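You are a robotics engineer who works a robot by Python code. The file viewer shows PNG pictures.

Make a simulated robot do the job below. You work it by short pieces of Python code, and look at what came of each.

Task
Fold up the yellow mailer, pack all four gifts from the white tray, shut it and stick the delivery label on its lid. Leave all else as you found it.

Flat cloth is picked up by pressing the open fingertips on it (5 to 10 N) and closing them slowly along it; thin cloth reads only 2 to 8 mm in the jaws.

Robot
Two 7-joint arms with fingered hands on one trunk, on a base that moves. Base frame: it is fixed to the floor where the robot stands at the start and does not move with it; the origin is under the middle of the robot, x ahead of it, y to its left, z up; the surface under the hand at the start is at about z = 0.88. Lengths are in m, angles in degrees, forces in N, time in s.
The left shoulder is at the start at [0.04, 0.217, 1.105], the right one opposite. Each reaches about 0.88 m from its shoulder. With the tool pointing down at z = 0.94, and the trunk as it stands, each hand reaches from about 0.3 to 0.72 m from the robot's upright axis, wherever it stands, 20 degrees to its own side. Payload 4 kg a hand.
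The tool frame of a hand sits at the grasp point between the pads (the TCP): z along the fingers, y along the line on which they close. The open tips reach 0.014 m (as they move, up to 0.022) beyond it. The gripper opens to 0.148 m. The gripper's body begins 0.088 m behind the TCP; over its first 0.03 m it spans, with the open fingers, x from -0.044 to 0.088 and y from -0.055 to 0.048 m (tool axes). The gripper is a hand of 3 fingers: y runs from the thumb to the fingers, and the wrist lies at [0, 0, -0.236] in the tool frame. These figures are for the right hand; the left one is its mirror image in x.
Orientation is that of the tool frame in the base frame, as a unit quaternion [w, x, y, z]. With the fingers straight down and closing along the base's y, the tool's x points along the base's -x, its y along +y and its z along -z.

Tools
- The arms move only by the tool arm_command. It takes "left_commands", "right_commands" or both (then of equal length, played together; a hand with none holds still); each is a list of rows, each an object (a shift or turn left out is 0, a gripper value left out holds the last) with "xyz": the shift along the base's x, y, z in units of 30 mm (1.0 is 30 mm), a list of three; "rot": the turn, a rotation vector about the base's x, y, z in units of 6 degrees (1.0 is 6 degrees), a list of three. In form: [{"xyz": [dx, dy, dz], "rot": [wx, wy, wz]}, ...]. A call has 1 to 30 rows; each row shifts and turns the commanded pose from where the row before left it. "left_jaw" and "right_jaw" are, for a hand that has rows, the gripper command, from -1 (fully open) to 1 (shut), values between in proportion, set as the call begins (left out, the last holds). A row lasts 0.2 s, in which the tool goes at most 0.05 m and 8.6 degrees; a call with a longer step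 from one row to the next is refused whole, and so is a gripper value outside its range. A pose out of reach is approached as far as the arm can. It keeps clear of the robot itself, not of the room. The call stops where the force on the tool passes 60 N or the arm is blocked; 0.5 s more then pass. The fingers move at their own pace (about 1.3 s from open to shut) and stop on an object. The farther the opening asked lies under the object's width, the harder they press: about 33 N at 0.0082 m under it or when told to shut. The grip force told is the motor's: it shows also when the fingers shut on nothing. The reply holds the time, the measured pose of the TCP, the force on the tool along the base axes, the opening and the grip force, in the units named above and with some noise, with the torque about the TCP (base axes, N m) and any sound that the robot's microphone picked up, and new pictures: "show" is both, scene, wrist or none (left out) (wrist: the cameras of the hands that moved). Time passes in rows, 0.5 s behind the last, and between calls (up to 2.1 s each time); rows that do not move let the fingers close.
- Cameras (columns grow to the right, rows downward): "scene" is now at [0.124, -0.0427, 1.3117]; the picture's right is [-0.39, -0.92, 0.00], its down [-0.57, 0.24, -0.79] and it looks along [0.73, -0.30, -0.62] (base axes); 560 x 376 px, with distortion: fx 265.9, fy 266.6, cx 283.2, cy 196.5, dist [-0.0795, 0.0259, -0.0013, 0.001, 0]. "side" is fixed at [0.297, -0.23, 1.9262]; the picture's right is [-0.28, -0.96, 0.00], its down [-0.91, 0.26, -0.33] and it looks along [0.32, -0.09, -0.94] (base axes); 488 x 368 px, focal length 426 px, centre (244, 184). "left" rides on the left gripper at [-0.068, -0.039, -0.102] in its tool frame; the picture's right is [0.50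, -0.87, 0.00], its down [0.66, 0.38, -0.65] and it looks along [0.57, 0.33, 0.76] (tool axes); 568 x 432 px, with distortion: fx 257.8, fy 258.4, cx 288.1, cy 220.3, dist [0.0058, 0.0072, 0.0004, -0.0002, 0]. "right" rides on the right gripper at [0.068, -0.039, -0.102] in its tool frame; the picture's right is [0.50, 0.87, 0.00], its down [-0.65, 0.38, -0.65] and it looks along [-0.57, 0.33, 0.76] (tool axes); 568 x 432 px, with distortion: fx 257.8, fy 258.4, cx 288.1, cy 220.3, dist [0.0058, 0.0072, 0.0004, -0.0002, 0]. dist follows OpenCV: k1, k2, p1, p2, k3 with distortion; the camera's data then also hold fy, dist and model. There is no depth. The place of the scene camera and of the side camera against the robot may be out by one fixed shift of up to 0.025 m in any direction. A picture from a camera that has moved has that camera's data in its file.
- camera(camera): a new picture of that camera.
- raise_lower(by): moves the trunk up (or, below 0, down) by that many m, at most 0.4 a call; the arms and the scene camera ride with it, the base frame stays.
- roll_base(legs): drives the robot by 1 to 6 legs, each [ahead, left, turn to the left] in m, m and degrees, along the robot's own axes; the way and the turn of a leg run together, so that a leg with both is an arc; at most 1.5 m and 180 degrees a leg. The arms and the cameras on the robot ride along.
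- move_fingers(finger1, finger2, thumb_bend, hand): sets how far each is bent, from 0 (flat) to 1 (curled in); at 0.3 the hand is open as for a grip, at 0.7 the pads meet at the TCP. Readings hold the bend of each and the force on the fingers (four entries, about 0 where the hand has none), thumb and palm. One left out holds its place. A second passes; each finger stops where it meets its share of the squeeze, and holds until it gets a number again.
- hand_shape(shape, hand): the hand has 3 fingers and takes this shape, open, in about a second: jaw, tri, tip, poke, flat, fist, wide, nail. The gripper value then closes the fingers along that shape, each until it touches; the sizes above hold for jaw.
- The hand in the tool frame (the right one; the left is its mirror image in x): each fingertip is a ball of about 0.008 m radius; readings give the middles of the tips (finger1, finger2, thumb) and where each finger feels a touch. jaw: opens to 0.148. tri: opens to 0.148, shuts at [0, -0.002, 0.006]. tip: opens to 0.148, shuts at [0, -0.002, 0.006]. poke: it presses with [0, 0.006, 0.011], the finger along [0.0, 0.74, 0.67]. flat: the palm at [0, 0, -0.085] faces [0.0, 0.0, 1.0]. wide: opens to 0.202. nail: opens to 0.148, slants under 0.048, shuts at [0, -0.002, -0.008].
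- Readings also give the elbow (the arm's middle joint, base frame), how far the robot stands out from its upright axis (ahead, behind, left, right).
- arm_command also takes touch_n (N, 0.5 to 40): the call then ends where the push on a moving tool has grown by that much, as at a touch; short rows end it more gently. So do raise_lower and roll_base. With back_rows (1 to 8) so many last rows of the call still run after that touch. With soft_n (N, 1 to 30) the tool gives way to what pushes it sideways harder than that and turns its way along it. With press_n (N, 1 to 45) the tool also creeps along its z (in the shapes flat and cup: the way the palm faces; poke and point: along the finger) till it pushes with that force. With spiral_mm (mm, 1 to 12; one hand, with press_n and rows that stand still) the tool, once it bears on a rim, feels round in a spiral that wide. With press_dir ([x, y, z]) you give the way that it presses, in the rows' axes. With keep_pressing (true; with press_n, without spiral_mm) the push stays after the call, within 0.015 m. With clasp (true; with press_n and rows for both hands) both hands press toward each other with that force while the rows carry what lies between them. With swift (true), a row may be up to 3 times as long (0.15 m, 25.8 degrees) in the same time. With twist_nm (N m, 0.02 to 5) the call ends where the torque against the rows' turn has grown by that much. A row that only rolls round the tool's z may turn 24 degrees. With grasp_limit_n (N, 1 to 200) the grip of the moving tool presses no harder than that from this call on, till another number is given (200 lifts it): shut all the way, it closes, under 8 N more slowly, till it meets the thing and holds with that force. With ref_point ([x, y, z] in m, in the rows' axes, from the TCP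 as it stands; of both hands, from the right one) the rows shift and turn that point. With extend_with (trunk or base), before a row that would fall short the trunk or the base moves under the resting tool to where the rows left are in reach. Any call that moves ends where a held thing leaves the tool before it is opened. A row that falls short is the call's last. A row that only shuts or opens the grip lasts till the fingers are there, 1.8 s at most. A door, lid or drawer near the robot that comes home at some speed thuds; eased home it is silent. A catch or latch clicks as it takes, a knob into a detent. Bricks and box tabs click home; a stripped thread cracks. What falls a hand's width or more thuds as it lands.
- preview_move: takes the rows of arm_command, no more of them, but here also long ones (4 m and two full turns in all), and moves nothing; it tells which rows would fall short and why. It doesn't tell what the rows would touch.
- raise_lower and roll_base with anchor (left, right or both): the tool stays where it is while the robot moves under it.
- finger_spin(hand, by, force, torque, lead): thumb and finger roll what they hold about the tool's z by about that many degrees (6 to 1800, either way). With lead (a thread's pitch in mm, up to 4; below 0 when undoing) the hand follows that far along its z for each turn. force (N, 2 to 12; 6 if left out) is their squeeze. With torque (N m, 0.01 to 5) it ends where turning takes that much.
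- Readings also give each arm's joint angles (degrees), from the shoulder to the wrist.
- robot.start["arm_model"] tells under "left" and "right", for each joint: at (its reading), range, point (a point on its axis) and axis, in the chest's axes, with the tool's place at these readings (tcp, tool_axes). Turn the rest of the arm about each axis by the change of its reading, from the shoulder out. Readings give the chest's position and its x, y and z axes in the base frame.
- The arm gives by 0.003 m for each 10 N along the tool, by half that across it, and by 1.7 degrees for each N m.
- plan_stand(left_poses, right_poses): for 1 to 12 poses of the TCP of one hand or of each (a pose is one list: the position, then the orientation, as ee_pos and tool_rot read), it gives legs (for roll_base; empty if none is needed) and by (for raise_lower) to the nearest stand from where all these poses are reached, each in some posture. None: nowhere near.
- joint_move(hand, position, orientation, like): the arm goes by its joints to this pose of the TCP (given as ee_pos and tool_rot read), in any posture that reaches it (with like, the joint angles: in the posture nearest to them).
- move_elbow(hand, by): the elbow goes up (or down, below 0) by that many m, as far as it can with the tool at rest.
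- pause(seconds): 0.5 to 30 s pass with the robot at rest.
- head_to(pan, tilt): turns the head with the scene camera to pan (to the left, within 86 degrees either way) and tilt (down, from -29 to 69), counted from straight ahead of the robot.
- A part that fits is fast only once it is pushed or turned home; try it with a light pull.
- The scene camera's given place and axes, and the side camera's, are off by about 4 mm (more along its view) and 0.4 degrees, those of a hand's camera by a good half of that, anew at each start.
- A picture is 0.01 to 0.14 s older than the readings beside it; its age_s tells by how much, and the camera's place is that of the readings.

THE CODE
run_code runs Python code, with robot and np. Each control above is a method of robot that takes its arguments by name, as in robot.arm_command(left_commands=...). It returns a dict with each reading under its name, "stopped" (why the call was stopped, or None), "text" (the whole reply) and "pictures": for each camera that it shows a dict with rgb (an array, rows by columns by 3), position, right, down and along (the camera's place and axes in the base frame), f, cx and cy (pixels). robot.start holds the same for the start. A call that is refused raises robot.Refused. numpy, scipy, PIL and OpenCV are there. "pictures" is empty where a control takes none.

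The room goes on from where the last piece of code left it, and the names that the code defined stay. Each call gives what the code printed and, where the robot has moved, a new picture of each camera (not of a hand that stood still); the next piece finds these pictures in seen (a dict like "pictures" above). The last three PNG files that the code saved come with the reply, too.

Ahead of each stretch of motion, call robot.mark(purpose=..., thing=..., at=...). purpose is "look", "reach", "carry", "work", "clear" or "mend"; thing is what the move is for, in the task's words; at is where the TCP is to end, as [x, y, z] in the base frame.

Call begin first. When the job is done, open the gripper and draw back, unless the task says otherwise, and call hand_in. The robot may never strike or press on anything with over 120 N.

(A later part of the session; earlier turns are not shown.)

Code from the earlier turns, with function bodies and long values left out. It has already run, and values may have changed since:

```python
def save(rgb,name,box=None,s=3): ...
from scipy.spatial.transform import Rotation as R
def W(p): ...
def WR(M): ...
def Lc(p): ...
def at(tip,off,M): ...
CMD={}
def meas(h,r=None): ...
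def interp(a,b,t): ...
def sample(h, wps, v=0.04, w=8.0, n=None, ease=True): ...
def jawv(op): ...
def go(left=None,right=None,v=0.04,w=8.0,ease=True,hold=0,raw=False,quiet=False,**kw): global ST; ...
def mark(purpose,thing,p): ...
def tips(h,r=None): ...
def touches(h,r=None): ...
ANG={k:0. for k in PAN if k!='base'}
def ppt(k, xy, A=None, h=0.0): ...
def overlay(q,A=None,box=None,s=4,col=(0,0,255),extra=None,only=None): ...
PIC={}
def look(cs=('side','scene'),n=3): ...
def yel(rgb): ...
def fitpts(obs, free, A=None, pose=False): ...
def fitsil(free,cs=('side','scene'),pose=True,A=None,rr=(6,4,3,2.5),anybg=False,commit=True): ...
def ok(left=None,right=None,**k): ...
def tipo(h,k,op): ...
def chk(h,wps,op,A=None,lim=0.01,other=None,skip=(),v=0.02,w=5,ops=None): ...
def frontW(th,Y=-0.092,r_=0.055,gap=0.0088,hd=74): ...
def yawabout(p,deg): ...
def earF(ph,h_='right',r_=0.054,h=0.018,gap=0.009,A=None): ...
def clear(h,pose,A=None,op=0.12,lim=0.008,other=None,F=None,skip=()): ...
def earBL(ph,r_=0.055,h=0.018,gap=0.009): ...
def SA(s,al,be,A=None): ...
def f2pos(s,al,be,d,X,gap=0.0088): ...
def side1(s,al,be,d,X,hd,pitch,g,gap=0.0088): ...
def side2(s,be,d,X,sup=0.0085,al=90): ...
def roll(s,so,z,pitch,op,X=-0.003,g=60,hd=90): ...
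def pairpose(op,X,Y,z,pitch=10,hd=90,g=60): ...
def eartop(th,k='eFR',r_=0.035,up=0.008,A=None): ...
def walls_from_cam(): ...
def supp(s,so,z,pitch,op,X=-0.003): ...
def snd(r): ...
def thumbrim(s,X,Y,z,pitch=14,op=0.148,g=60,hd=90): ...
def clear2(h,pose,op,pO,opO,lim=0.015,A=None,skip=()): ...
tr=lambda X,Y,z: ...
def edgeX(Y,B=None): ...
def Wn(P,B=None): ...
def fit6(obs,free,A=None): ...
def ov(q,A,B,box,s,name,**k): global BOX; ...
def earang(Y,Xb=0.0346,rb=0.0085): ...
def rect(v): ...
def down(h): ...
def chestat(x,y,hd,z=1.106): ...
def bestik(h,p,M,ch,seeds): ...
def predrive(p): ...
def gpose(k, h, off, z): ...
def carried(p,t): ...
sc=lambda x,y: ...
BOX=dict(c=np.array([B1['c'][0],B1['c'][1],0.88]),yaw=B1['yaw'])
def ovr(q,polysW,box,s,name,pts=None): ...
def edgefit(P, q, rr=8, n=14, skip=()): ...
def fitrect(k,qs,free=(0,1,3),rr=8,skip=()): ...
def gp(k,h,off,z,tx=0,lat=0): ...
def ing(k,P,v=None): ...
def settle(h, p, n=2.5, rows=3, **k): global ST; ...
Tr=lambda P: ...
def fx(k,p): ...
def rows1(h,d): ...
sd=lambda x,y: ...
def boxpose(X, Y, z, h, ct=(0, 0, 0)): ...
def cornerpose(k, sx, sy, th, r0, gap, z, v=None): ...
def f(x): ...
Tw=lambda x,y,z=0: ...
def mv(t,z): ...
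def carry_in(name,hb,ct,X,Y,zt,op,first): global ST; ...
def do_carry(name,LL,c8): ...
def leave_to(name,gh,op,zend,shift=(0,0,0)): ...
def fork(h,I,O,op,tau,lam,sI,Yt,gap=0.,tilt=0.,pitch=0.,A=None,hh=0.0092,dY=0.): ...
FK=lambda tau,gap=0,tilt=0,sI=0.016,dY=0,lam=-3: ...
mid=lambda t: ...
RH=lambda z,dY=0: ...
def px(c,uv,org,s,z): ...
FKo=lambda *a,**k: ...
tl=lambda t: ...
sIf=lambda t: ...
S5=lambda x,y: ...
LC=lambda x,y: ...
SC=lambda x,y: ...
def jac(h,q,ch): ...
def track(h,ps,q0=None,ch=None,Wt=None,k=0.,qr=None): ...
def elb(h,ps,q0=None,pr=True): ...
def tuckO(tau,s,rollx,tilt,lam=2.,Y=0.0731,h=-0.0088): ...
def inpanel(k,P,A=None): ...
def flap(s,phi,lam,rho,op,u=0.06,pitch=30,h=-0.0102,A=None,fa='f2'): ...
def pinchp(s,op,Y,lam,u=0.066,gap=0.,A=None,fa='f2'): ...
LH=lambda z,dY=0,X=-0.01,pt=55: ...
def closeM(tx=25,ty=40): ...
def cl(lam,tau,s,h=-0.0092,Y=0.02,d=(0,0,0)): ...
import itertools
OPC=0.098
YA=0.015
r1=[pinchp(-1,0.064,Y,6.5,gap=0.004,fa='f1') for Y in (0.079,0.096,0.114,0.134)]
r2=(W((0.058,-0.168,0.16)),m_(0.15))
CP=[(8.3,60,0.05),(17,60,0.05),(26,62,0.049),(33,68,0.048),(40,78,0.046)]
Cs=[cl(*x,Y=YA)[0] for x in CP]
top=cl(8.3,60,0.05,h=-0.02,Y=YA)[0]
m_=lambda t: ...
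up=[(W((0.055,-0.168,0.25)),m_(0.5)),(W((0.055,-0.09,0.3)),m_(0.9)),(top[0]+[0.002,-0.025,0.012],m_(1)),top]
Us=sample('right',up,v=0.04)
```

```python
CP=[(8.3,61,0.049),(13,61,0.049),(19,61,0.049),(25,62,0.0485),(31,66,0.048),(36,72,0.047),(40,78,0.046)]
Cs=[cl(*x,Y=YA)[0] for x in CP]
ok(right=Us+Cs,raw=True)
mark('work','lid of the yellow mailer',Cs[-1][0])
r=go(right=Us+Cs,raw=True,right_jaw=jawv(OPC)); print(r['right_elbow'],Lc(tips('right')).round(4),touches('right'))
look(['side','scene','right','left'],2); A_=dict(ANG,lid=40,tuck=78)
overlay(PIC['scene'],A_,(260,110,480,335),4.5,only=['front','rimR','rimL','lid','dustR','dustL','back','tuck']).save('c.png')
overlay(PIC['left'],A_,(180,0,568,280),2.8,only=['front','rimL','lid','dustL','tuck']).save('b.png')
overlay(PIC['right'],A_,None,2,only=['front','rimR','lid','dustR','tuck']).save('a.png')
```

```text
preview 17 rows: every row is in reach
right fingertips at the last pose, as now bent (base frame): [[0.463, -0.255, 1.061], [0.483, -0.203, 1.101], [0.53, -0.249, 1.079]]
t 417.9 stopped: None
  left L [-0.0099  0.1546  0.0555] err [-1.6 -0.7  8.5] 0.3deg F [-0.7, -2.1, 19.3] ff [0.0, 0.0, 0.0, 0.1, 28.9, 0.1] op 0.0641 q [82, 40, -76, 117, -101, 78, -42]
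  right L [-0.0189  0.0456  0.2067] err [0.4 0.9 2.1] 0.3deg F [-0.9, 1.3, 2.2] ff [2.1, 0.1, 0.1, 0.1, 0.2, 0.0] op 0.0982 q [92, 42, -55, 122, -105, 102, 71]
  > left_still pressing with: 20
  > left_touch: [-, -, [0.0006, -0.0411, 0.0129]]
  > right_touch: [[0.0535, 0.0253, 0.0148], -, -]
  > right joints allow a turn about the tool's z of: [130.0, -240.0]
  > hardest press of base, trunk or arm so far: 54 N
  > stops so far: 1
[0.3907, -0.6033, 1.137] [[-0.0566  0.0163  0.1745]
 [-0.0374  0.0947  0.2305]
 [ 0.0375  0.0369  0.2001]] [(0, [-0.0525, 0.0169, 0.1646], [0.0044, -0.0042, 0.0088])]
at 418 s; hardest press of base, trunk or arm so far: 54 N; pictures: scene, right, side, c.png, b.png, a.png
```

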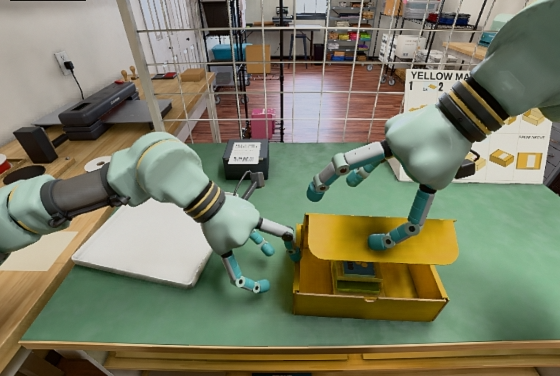

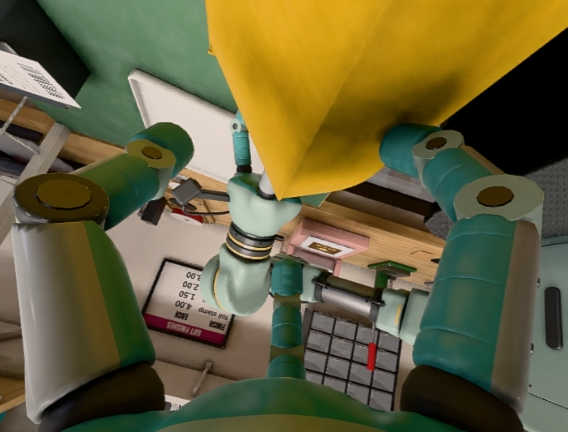

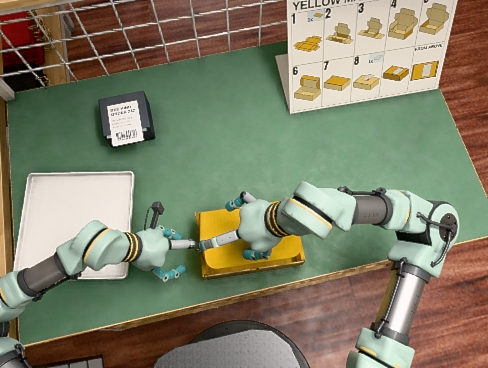

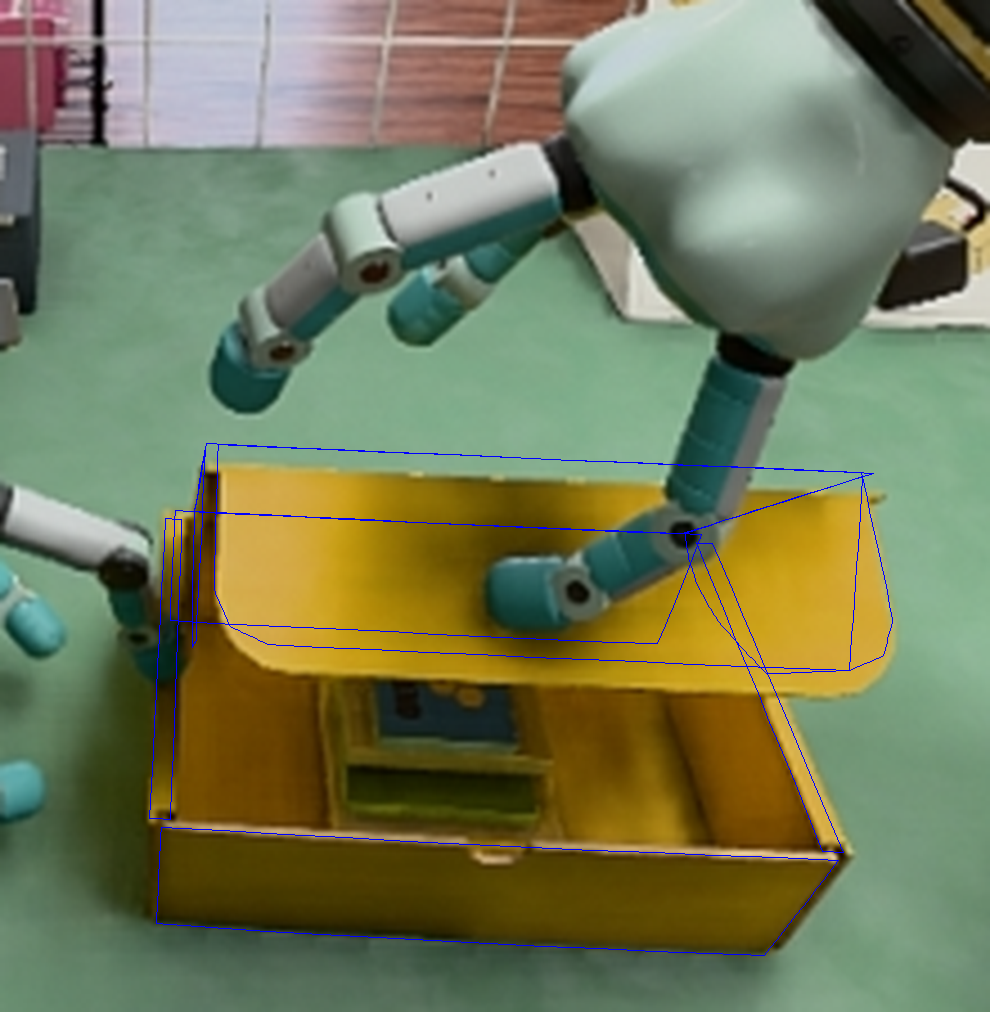

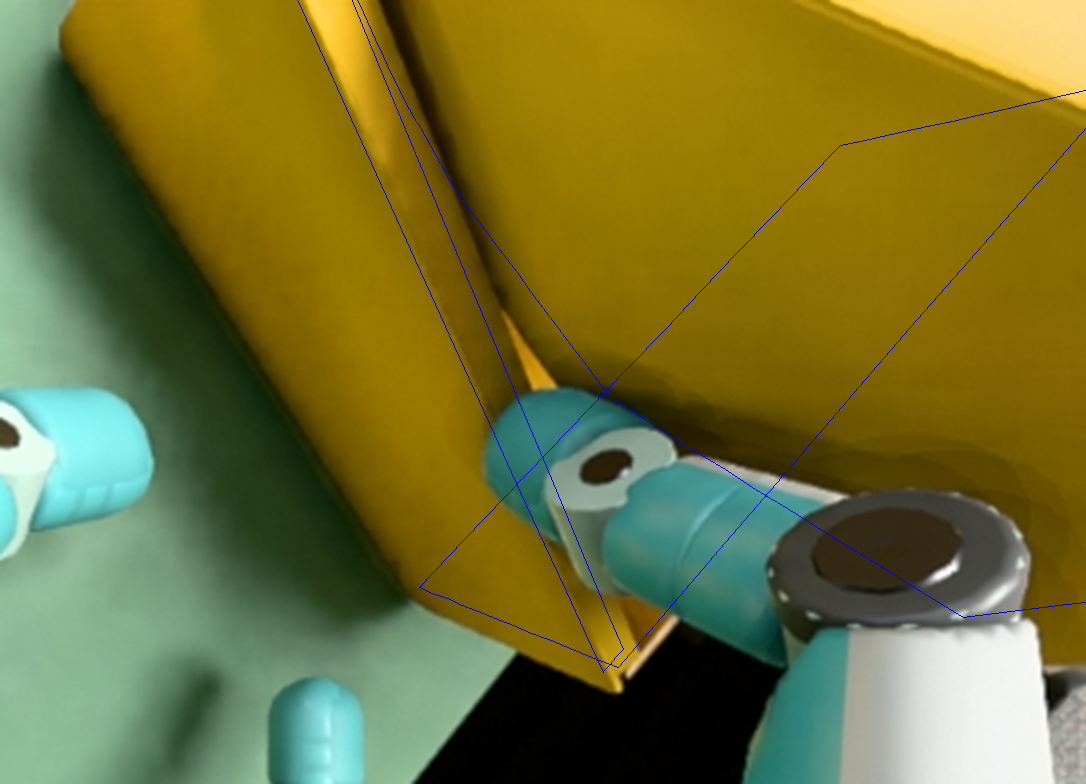

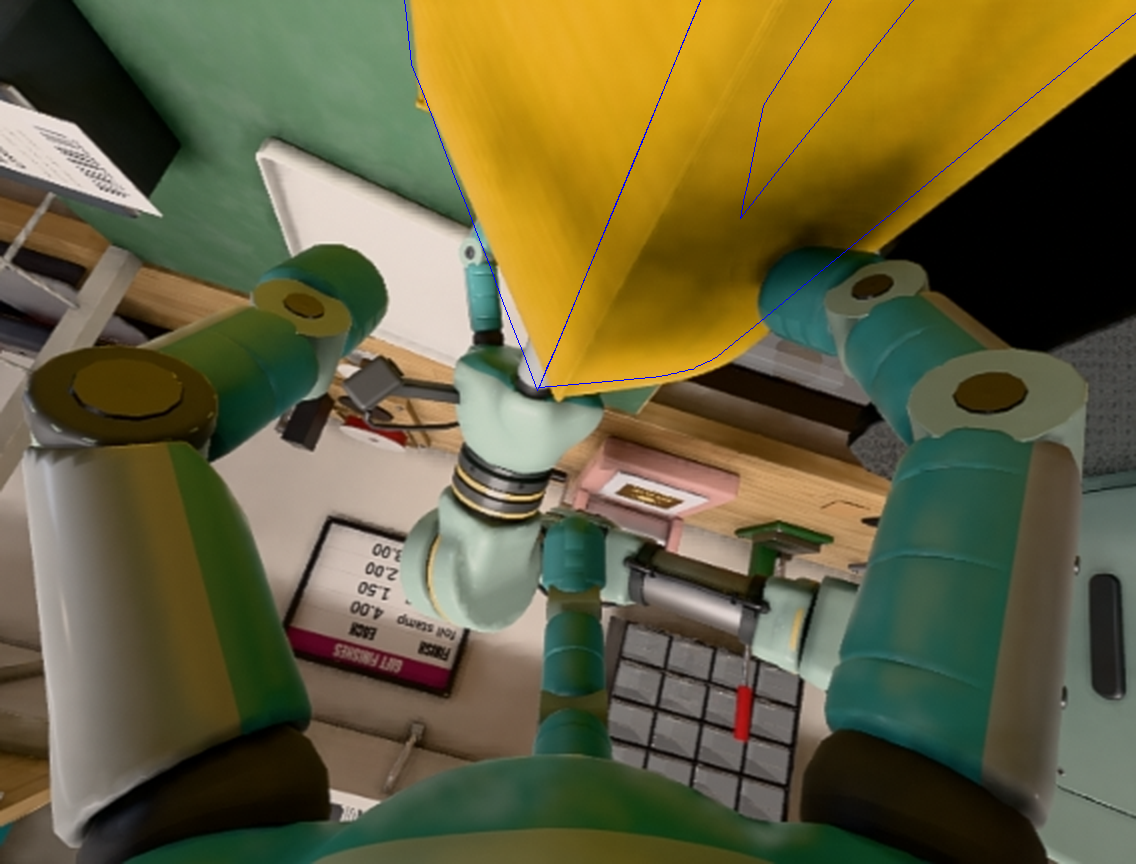

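```python
obs=[('scene','lid',(0.2853,0.1038),SC(205,469)),('scene','lid',(0.2853,-0.1038),SC(885,496)),('scene','tuck',(0.3477,0.084),SC(275,671)),('scene','tuck',(0.3477,-0.084),SC(850,695)),('right','lid',(0.2853,0.1038),(557/2,401/2))]
A_,x=fitpts(obs,['lid','tuck'],dict(ANG,lid=43,tuck=77)); ANG.update(lid=A_['lid'],tuck=A_['tuck'])
print((inpanel('tuck',Lc(tips('right'))[0])-[0.2853,0,0]).round(4),(inpanel('tuck',touches('right')[0][1])-[0.2853,0,0]).round(4))
look(['side','scene'],4)
overlay(PIC['side'],ANG,(180,180,330,290),7,only=['front','rimR','rimL','lid','dustR','tuck']).save('b.png')
save(PIC['scene']['rgb'],'c.png',(390,200,480,320),8)
```

```text
{'lid': 42.7, 'tuck': 75.7} res [0.0, -0.9, -2.1, -0.4, -1.8, -0.6, -0.0, -0.1, -1.8, -8.3]
[ 0.0391  0.0163 -0.0136] [ 0.0397  0.0169 -0.0029]
at 418 s; hardest press of base, trunk or arm so far: 54 N; pictures: b.png, c.png
```

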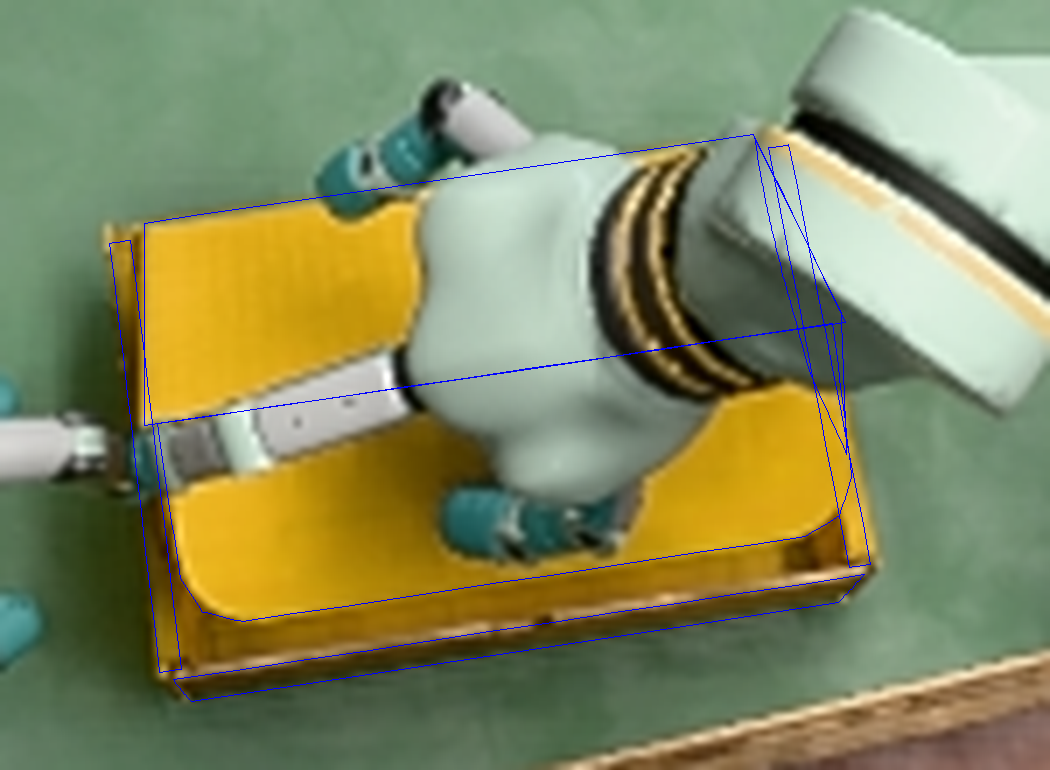

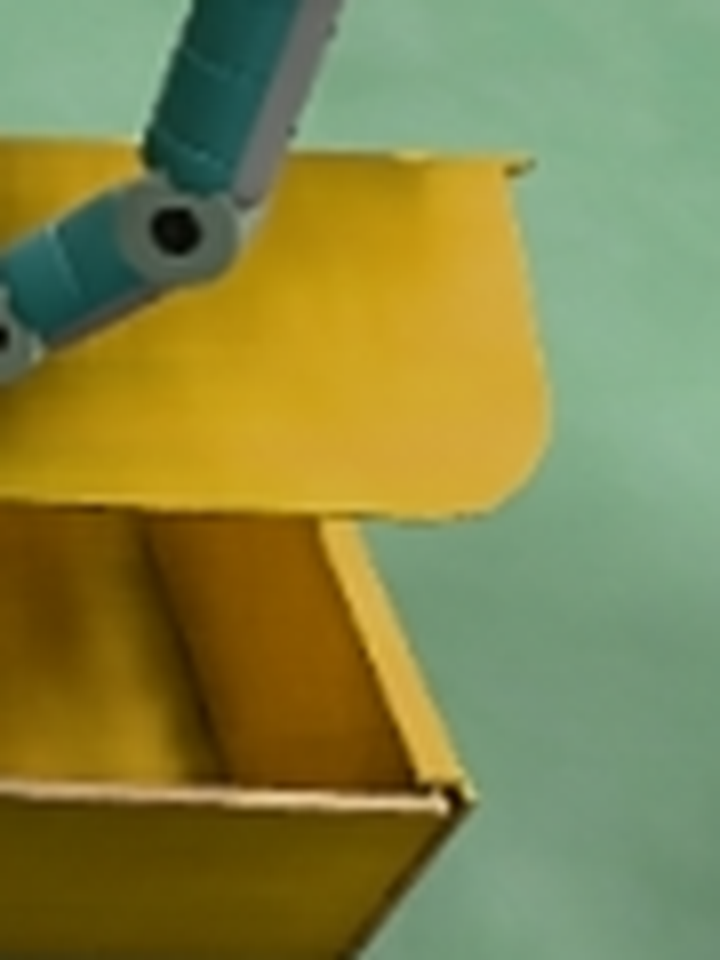

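```python
CP2=[(46,84,0.0385,-0.0112),(50,94,0.0375,-0.0105),(54,102,0.0367,-0.010),(58,108,0.036,-0.0095),(62,110,0.0355,-0.0092)]
C2=[cl(a,b,c_,h=h_,Y=YA+0.001)[0] for a,b,c_,h_ in CP2]
print([Lc(p[0]).round(3).tolist() for p in [CMD['right']]+C2])
elb('right',C2); ok(right=C2,raw=True)
mark('work','lid of the yellow mailer',C2[-1][0])
r=go(right=C2,raw=True); print(r['right_elbow'],Lc(tips('right')).round(4),touches('right'))
look(['side','scene','right','left'],3); A_=dict(ANG,lid=62,tuck=105)
overlay(PIC['scene'],A_,(260,150,480,335),4.8,only=['front','rimR','rimL','lid','tuck']).save('c.png')
overlay(PIC['side'],A_,(180,180,330,290),7,only=['front','rimR','rimL','lid','tuck']).save('b.png')
overlay(PIC['right'],A_,None,2,only=['front','rimR','lid','tuck']).save('a.png')
```

```text
[[-0.019, 0.045, 0.205], [-0.023, 0.046, 0.192], [-0.024, 0.046, 0.176], [-0.024, 0.046, 0.163], [-0.024, 0.046, 0.152], [-0.026, 0.046, 0.142]]
right elbow min z 1.090 end [ 0.38  -0.609  1.09 ] wrist min z 1.214 q end [83, 44, -57, 128, -110, 96, 73] limit margin 16 j 4 min|q6| 95
preview 5 rows: every row is in reach
right fingertips at the last pose, as now bent (base frame): [[0.444, -0.261, 0.99], [0.473, -0.187, 1.047], [0.539, -0.253, 1.016]]
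t 419.5 stopped: None
  left L [-0.0099  0.1545  0.0555] err [-1.6 -0.8  8.5] 0.2deg F [1.5, -2.5, 19.8] ff [0.0, 0.1, 0.0, 0.0, 28.6, 0.0] op 0.0641 q [83, 40, -76, 117, -102, 78, -42]
  right L [-0.0282  0.0457  0.1427] err [-2.4  0.4  0.9] 0.6deg F [-4.4, 1.2, 3.4] ff [4.9, 0.0, 0.1, 0.0, 0.1, 0.0] op 0.1003 q [84, 44, -57, 129, -110, 96, 74]
  > left_still pressing with: 20
  > left_touch: [-, -, [0.0013, -0.0407, 0.0124]]
  > right_touch: [[0.0505, 0.0257, 0.0066], -, -]
  > right joints allow a turn about the tool's z of: [140.0, -250.0]
  > hardest press of base, trunk or arm so far: 54 N
  > stops so far: 1
[0.3829, -0.6073, 1.093] [[-0.0682  0.0157  0.1093]
 [-0.0465  0.0949  0.1667]
 [ 0.0281  0.037   0.1357]] [(0, [-0.0626, 0.0149, 0.1093], [-0.0005, -0.0056, 0.0001])]
at 419 s; hardest press of base, trunk or arm so far: 54 N; pictures: scene, right, side, c.png, b.png, a.png
```

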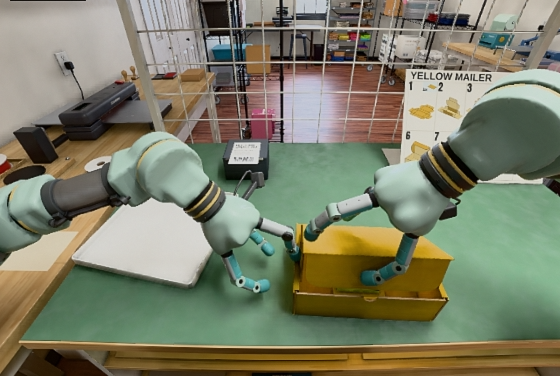

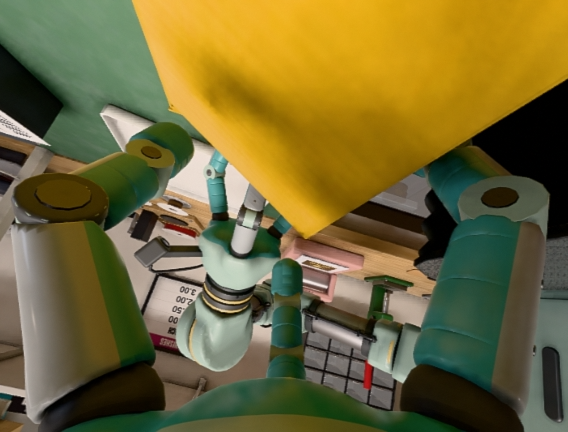

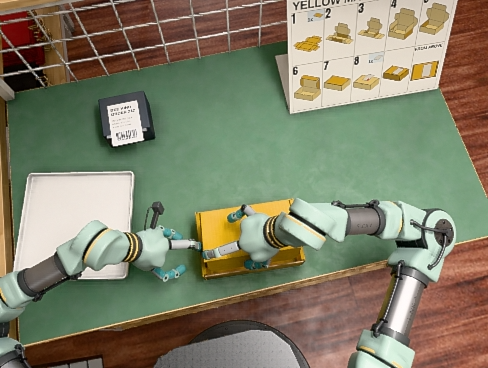

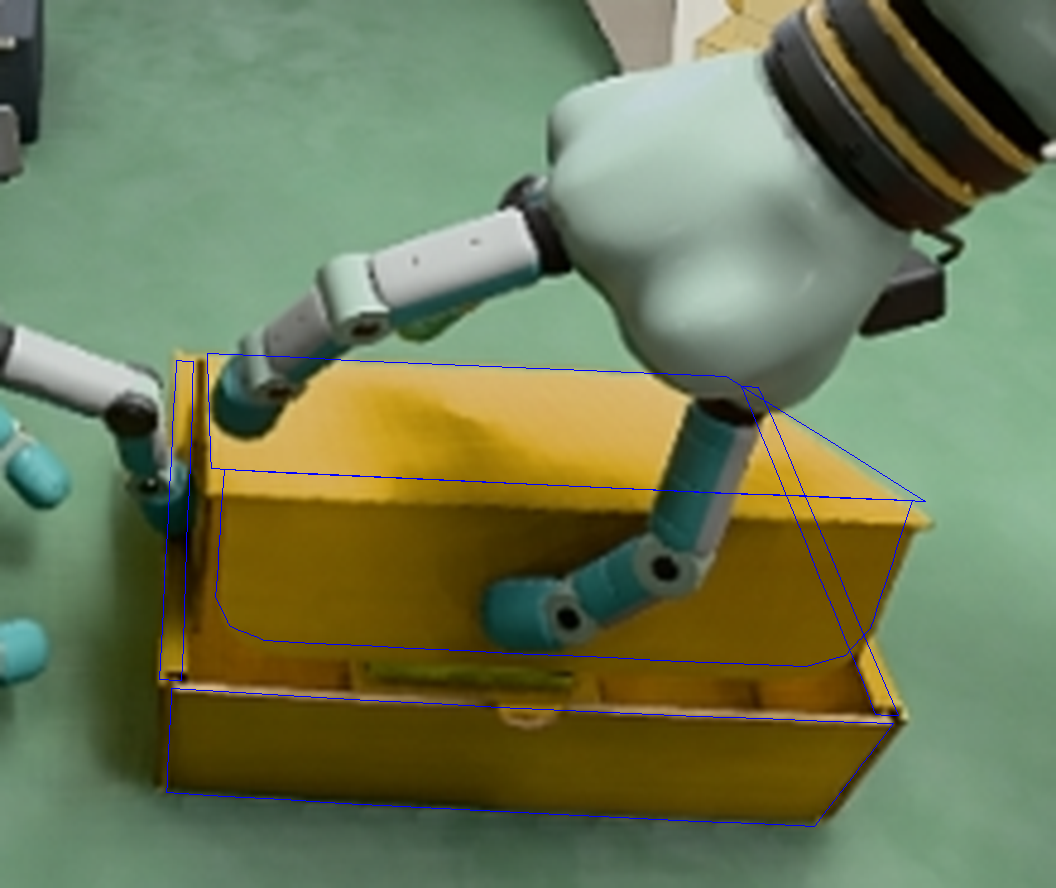

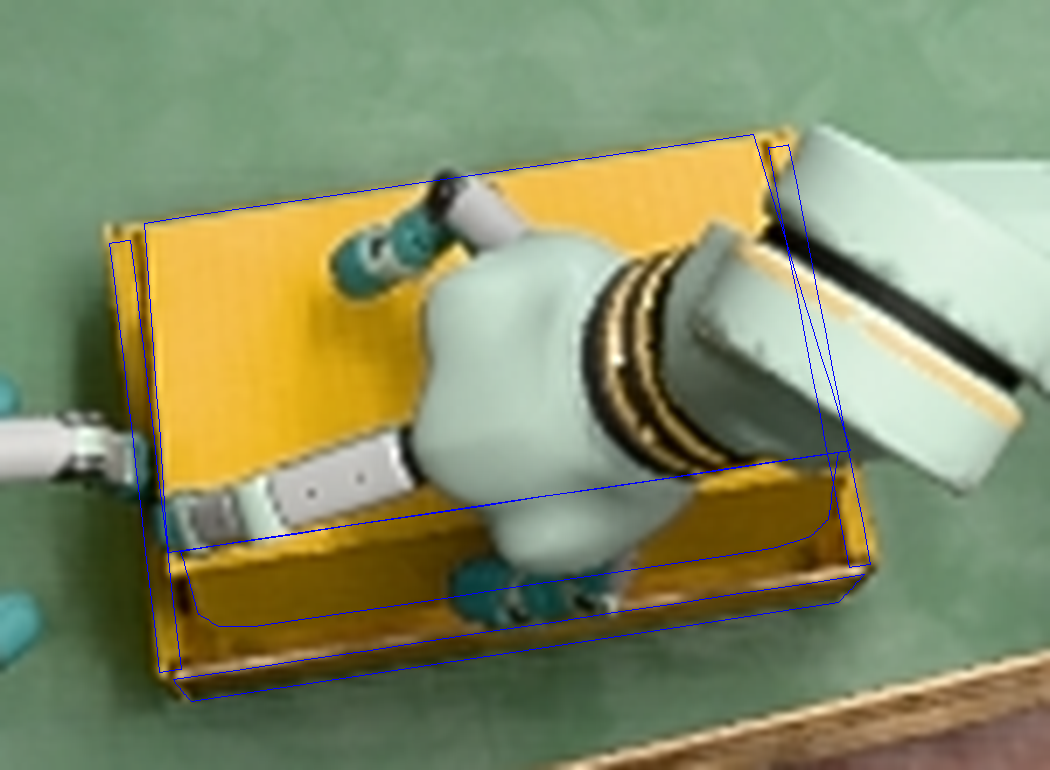

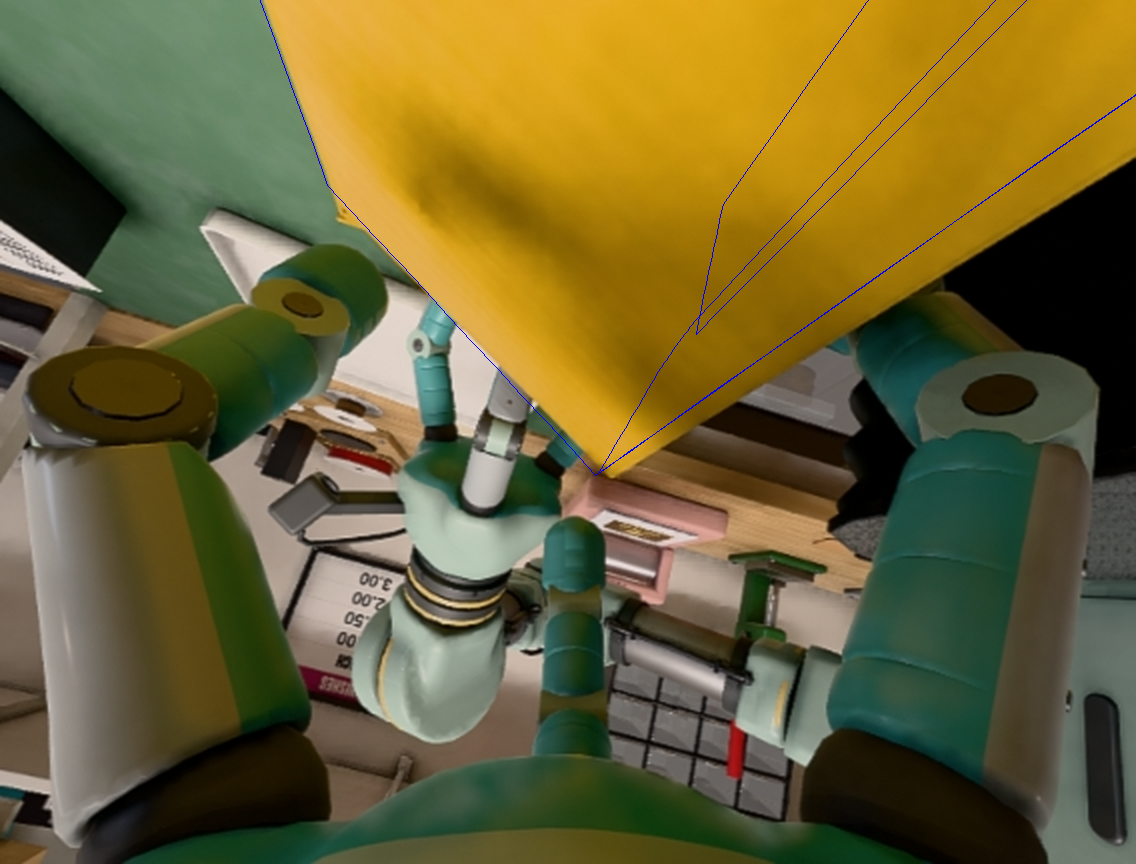

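```python
S48=lambda x,y:(x/4.8+260-0.5,y/4.8+150-0.5)
obs=[('scene','lid',(0.2853,0.1038),S48(207,495)),('scene','lid',(0.2853,-0.1038),S48(933,521)),('scene','tuck',(0.3477,0.084),S48(265,654)),('scene','tuck',(0.3477,-0.084),S48(808,677)),('side','tuck',(0.3477,0.084),(243/7+179.5,634/7+179.5))]
A_,x=fitpts(obs,['lid','tuck'],dict(ANG,lid=64,tuck=104)); ANG.update(lid=A_['lid'],tuck=A_['tuck']); print('tip',ppt('tuck',(0.3477,0)).round(4),'wall top',ppt('front',(-0.1418,0)).round(4))
pB,MB=CMD['right']; t1=tipo('right','f1',OPC); f1w=pB+MB@t1; Yax=WR(np.eye(3))[:,1]
def dn(dx,dz,rot):
    M=R.from_rotvec(Yax*np.radians(rot)).as_matrix()@MB; return (at(f1w+WR(np.eye(3))@[dx,0,dz],t1,M),M)
D1=[dn(0.0005,-0.008,3),dn(0.0005,-0.017,6),dn(0,-0.025,9)]; D2=[dn(-0.012,-0.026,9),dn(-0.023,-0.030,9),dn(-0.025,-0.036,9),dn(-0.025,-0.042,9)]
for p_ in D1+D2: print([Lc(p_[0]+p_[1]@tipo('right',k,OPC)).round(4).tolist() for k in('f1','f2','th')],{k:v for k,v in clear2('right',p_,OPC,meas('left'),0.064,lim=0.012,A=dict(ANG,lid=76,tuck=100)).items() if 'other' in k or 'cam' in k or 'front' in k})
elb('right',D1+D2); ok(right=D1+D2,raw=True)
assert ppt('tuck',(0.3477,0))[0]>-0.0695
mark('work','lid of the yellow mailer',D1[-1][0])
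r=go(right=D1,raw=True); print(Lc(tips('right')).round(4),touches('right'))
look(['side','scene'],3); A_=dict(ANG,lid=75,tuck=101)
overlay(PIC['scene'],A_,(260,150,480,335),4.8,only=['front','lid']).save('c.png')
```

```text
{'lid': 64.4, 'tuck': 104.2} res [0.6, -1.3, -2.2, -0.0, -0.3, 0.1, -1.5, 0.6, 1.8, -0.1]
tip [-0.0649  0.      0.0765] wall top [-0.0745  0.      0.0693]
[[-0.0619, 0.016, 0.1012], [-0.0402, 0.0943, 0.1572], [0.0322, 0.037, 0.1224]] {'f2T-other thm': 48}
[[-0.0619, 0.016, 0.0922], [-0.0373, 0.0943, 0.147], [0.0332, 0.037, 0.1084]] {'f2T-other thm': 41}
[[-0.0624, 0.016, 0.0842], [-0.0349, 0.0943, 0.1377], [0.0334, 0.037, 0.0954]] {'f1T-front': 11, 'f2T-other thm': 37}
[[-0.0744, 0.016, 0.0832], [-0.0469, 0.0943, 0.1367], [0.0214, 0.037, 0.0944]] {'f1d-front': 8, 'f1T-front': 5, 'f2T-other thm': 43}
[[-0.0854, 0.016, 0.0792], [-0.0579, 0.0943, 0.1327], [0.0104, 0.037, 0.0904]] {'f1d-front': 8, 'f1T-front': 6, 'f2T-other thm': 49}
[[-0.0874, 0.016, 0.0732], [-0.0599, 0.0943, 0.1267], [0.0084, 0.037, 0.0844]] {'f1d-front': 6, 'f1T-front': 5, 'f2T-other thm': 49}
[[-0.0874, 0.016, 0.0672], [-0.0599, 0.0943, 0.1207], [0.0084, 0.037, 0.0784]] {'f1d-front': 4, 'f1T-front': 4, 'f2T-other thm': 47}
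right elbow min z 1.056 end [ 0.374 -0.612  1.056] wrist min z 1.167 q end [76, 45, -58, 128, -108, 94, 74] limit margin 15 j 4 min|q6| 93
preview 7 rows: every row is in reach
right fingertips at the last pose, as now bent (base frame): [[0.417, -0.259, 0.947], [0.457, -0.185, 1.001], [0.517, -0.25, 0.959]]
t 420.7 stopped: None
  left L [-0.0098  0.1544  0.0556] err [-1.5 -0.9  8.6] 0.2deg F [1.0, -2.0, 19.9] ff [0.0, 0.0, 0.0, 0.0, 28.4, 0.0] op 0.0641 q [82, 40, -76, 117, -102, 78, -42]
  right L [-0.0229  0.0461  0.1108] err [-1.7  0.7  0.1] 0.7deg F [-6.4, 1.2, 2.7] ff [6.1, 0.0, 0.0, 0.0, 0.0, 0.0] op 0.1 q [79, 44, -58, 123, -106, 96, 71]
  > left_still pressing with: 20
  > left_touch: [-, -, [0.0011, -0.0413, 0.0121]]
  > right_touch: [[0.0494, 0.0246, 0.005], -, -]
  > right joints allow a turn about the tool's z of: [140.0, -240.0]
  > hardest press of base, trunk or arm so far: 54 N
  > stops so far: 1
[[-0.0657  0.0159  0.0842]
 [-0.037   0.0953  0.1374]
 [ 0.0316  0.0372  0.095 ]] [(0, [-0.0609, 0.0153, 0.0848], [-0.0012, -0.0046, -0.001])]
at 421 s; hardest press of base, trunk or arm so far: 54 N; pictures: scene, right, side, c.png
```

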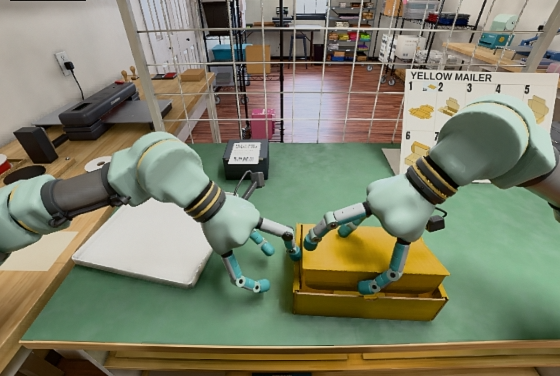

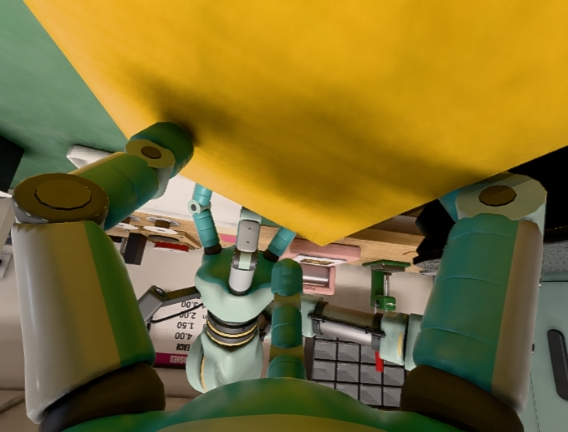

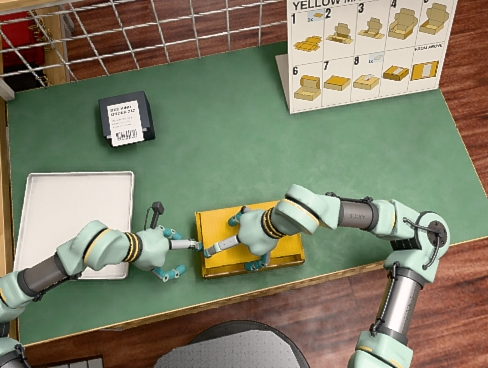

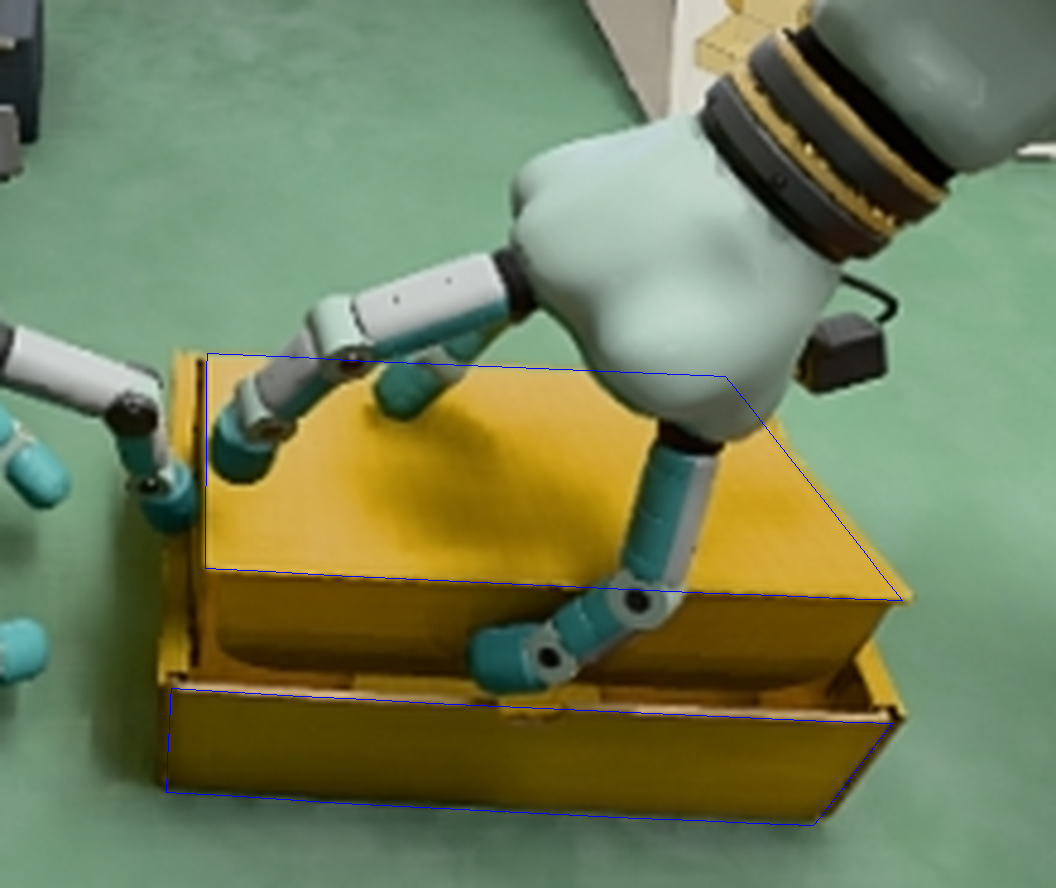

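```python
D2=[dn(-0.010,-0.0255,9),dn(-0.021,-0.027,9),dn(-0.027,-0.032,9),dn(-0.028,-0.038,9),dn(-0.028,-0.043,9)]
ok(right=D2,raw=True)
mark('work','lid of the yellow mailer',D2[-1][0])
r=go(right=D2,raw=True); print(Lc(tips('right')).round(4),touches('right'))
look(['side','scene','left'],3); A_=dict(ANG,lid=92.7,tuck=90)
overlay(PIC['scene'],A_,(260,150,480,335),4.8,only=['front','lid']).save('c.png')
overlay(PIC['left'],A_,(180,0,568,280),2.8,only=['front','rimL','lid']).save('b.png')
```

```text
preview 5 rows: every row is in reach
right fingertips at the last pose, as now bent (base frame): [[0.416, -0.259, 0.946], [0.454, -0.184, 1.0], [0.514, -0.25, 0.958]]
t 422.3 stopped: None
  left L [-0.0102  0.1546  0.0557] err [-1.9 -0.6  8.7] 0.3deg F [-0.2, 0.6, 19.9] ff [0.0, 0.0, 0.0, 0.0, 27.1, 0.1] op 0.0642 q [82, 40, -76, 117, -101, 78, -42]
  right L [-0.0478  0.0429  0.1006] err [ 1.  -2.9  7.9] 0.6deg F [2.0, -4.5, 18.3] ff [15.1, 0.0, 0.1, 0.0, 3.3, 0.0] op 0.0916 q [78, 45, -58, 129, -108, 95, 75]
  > left_still pressing with: 20
  > left_touch: [-, -, [-0.0003, -0.04, 0.0119]]
  > right_touch: [[0.046, 0.0229, 0.0136], -, [0.0048, -0.0592, 0.0147]]
  > right joints allow a turn about the tool's z of: [100.0, -250.0]
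  > hardest press of base, trunk or arm so far: 54 N
  > stops so far: 1
[[-0.0835  0.0166  0.0787]
 [-0.0627  0.0921  0.1267]
 [ 0.0038  0.0349  0.0868]] [(0, [-0.0828, 0.0187, 0.0688], [0.0035, -0.002, 0.0093]), (2, [0.0074, 0.0348, 0.0755], [0.0052, -0.0055, 0.0092])]
at 423 s; hardest press of base, trunk or arm so far: 54 N; pictures: scene, right, side, c.png, b.png
```

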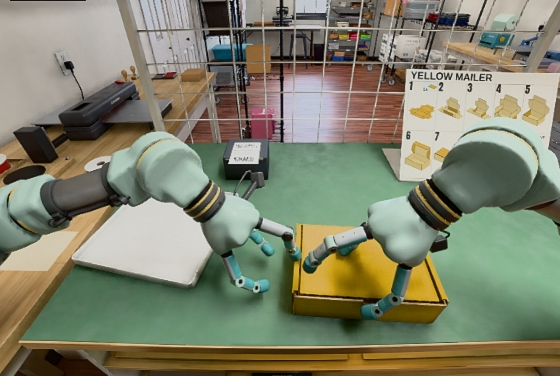

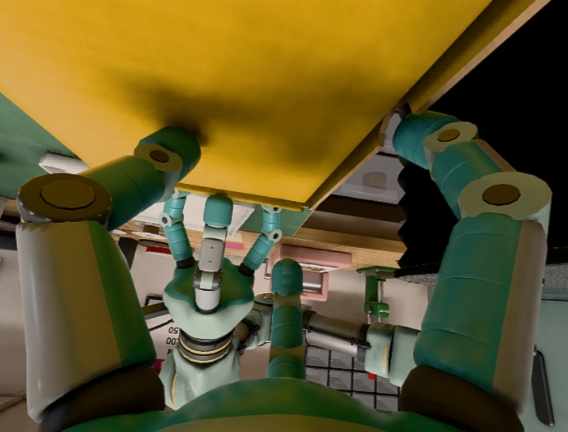

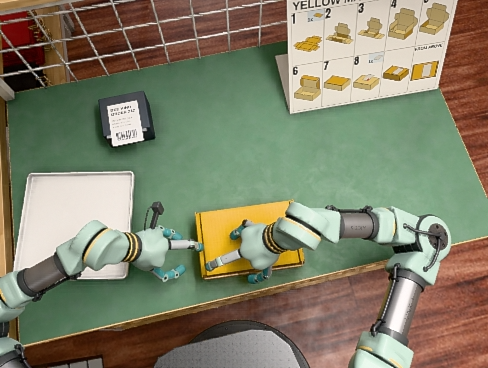

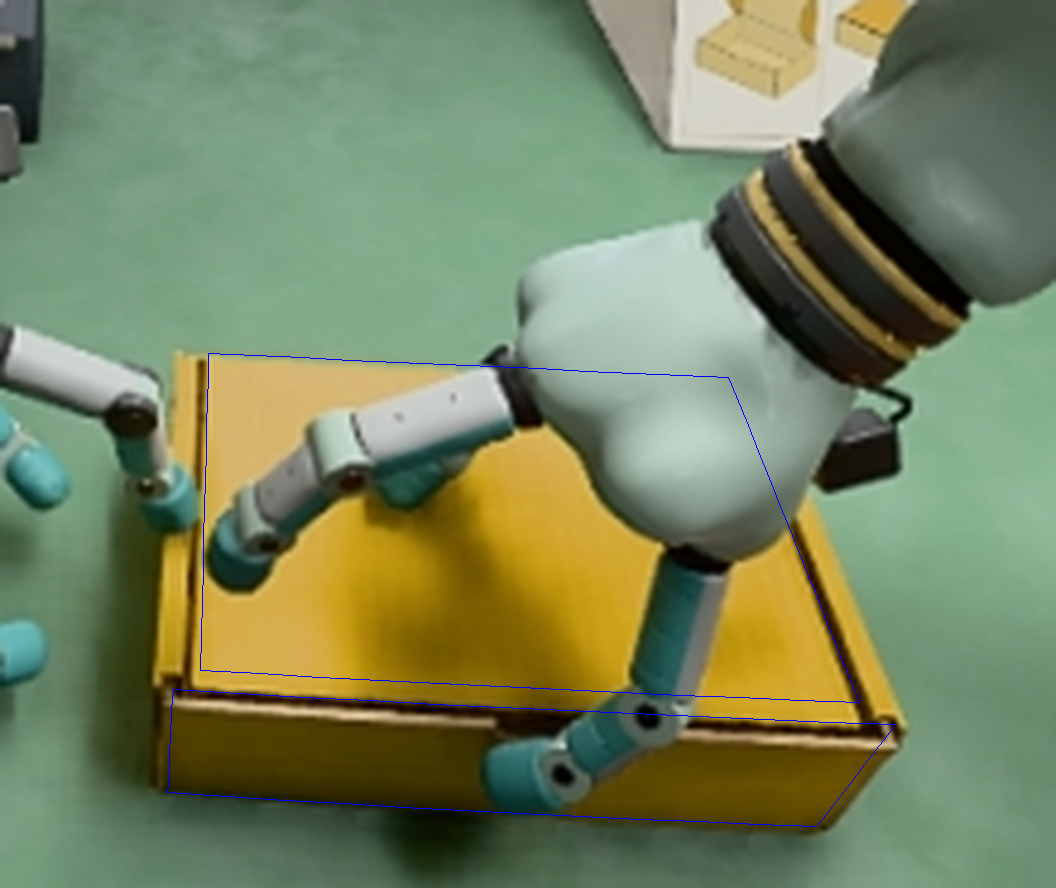

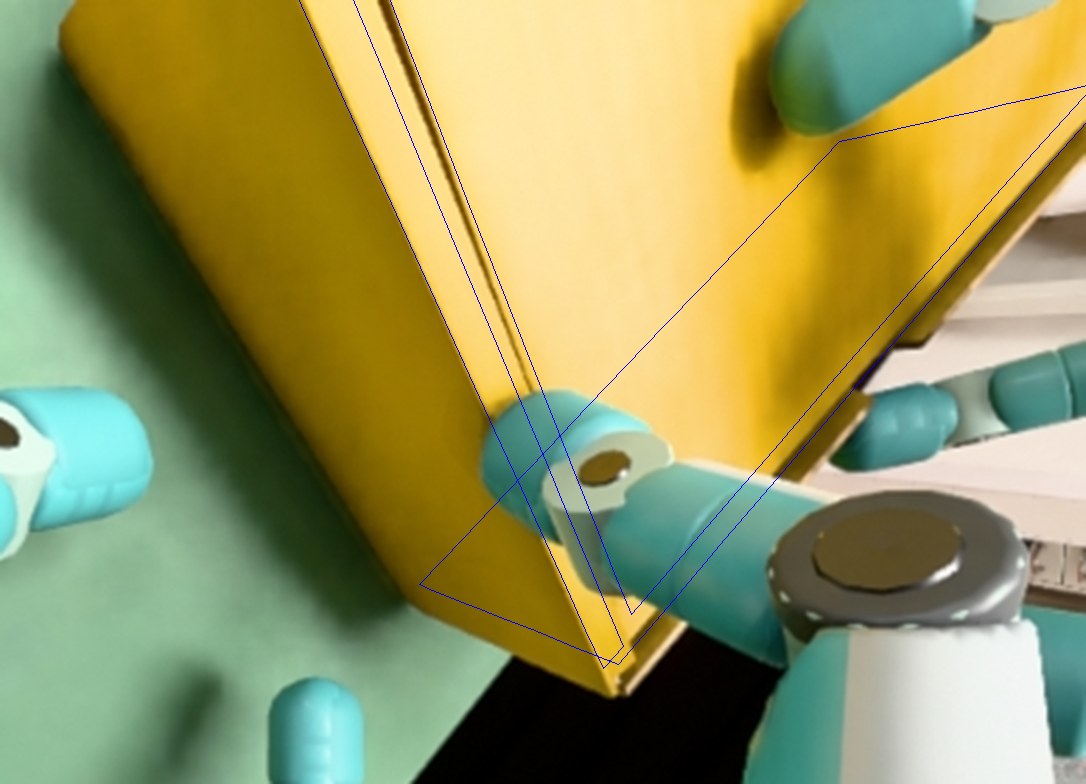

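```python
look(['side','scene','right','left'],4)
overlay(PIC['side'],A_,(180,180,330,290),7,only=['front','rimR','rimL','lid']).save('a.png')
overlay(PIC['right'],A_,(150,0,568,260),2.7,only=['front','rimL','lid']).save('b.png')
save(PIC['scene']['rgb'],'c.png',(280,270,460,335),6)
```

```text
at 423 s; hardest press of base, trunk or arm so far: 54 N; pictures: a.png, b.png, c.png
```

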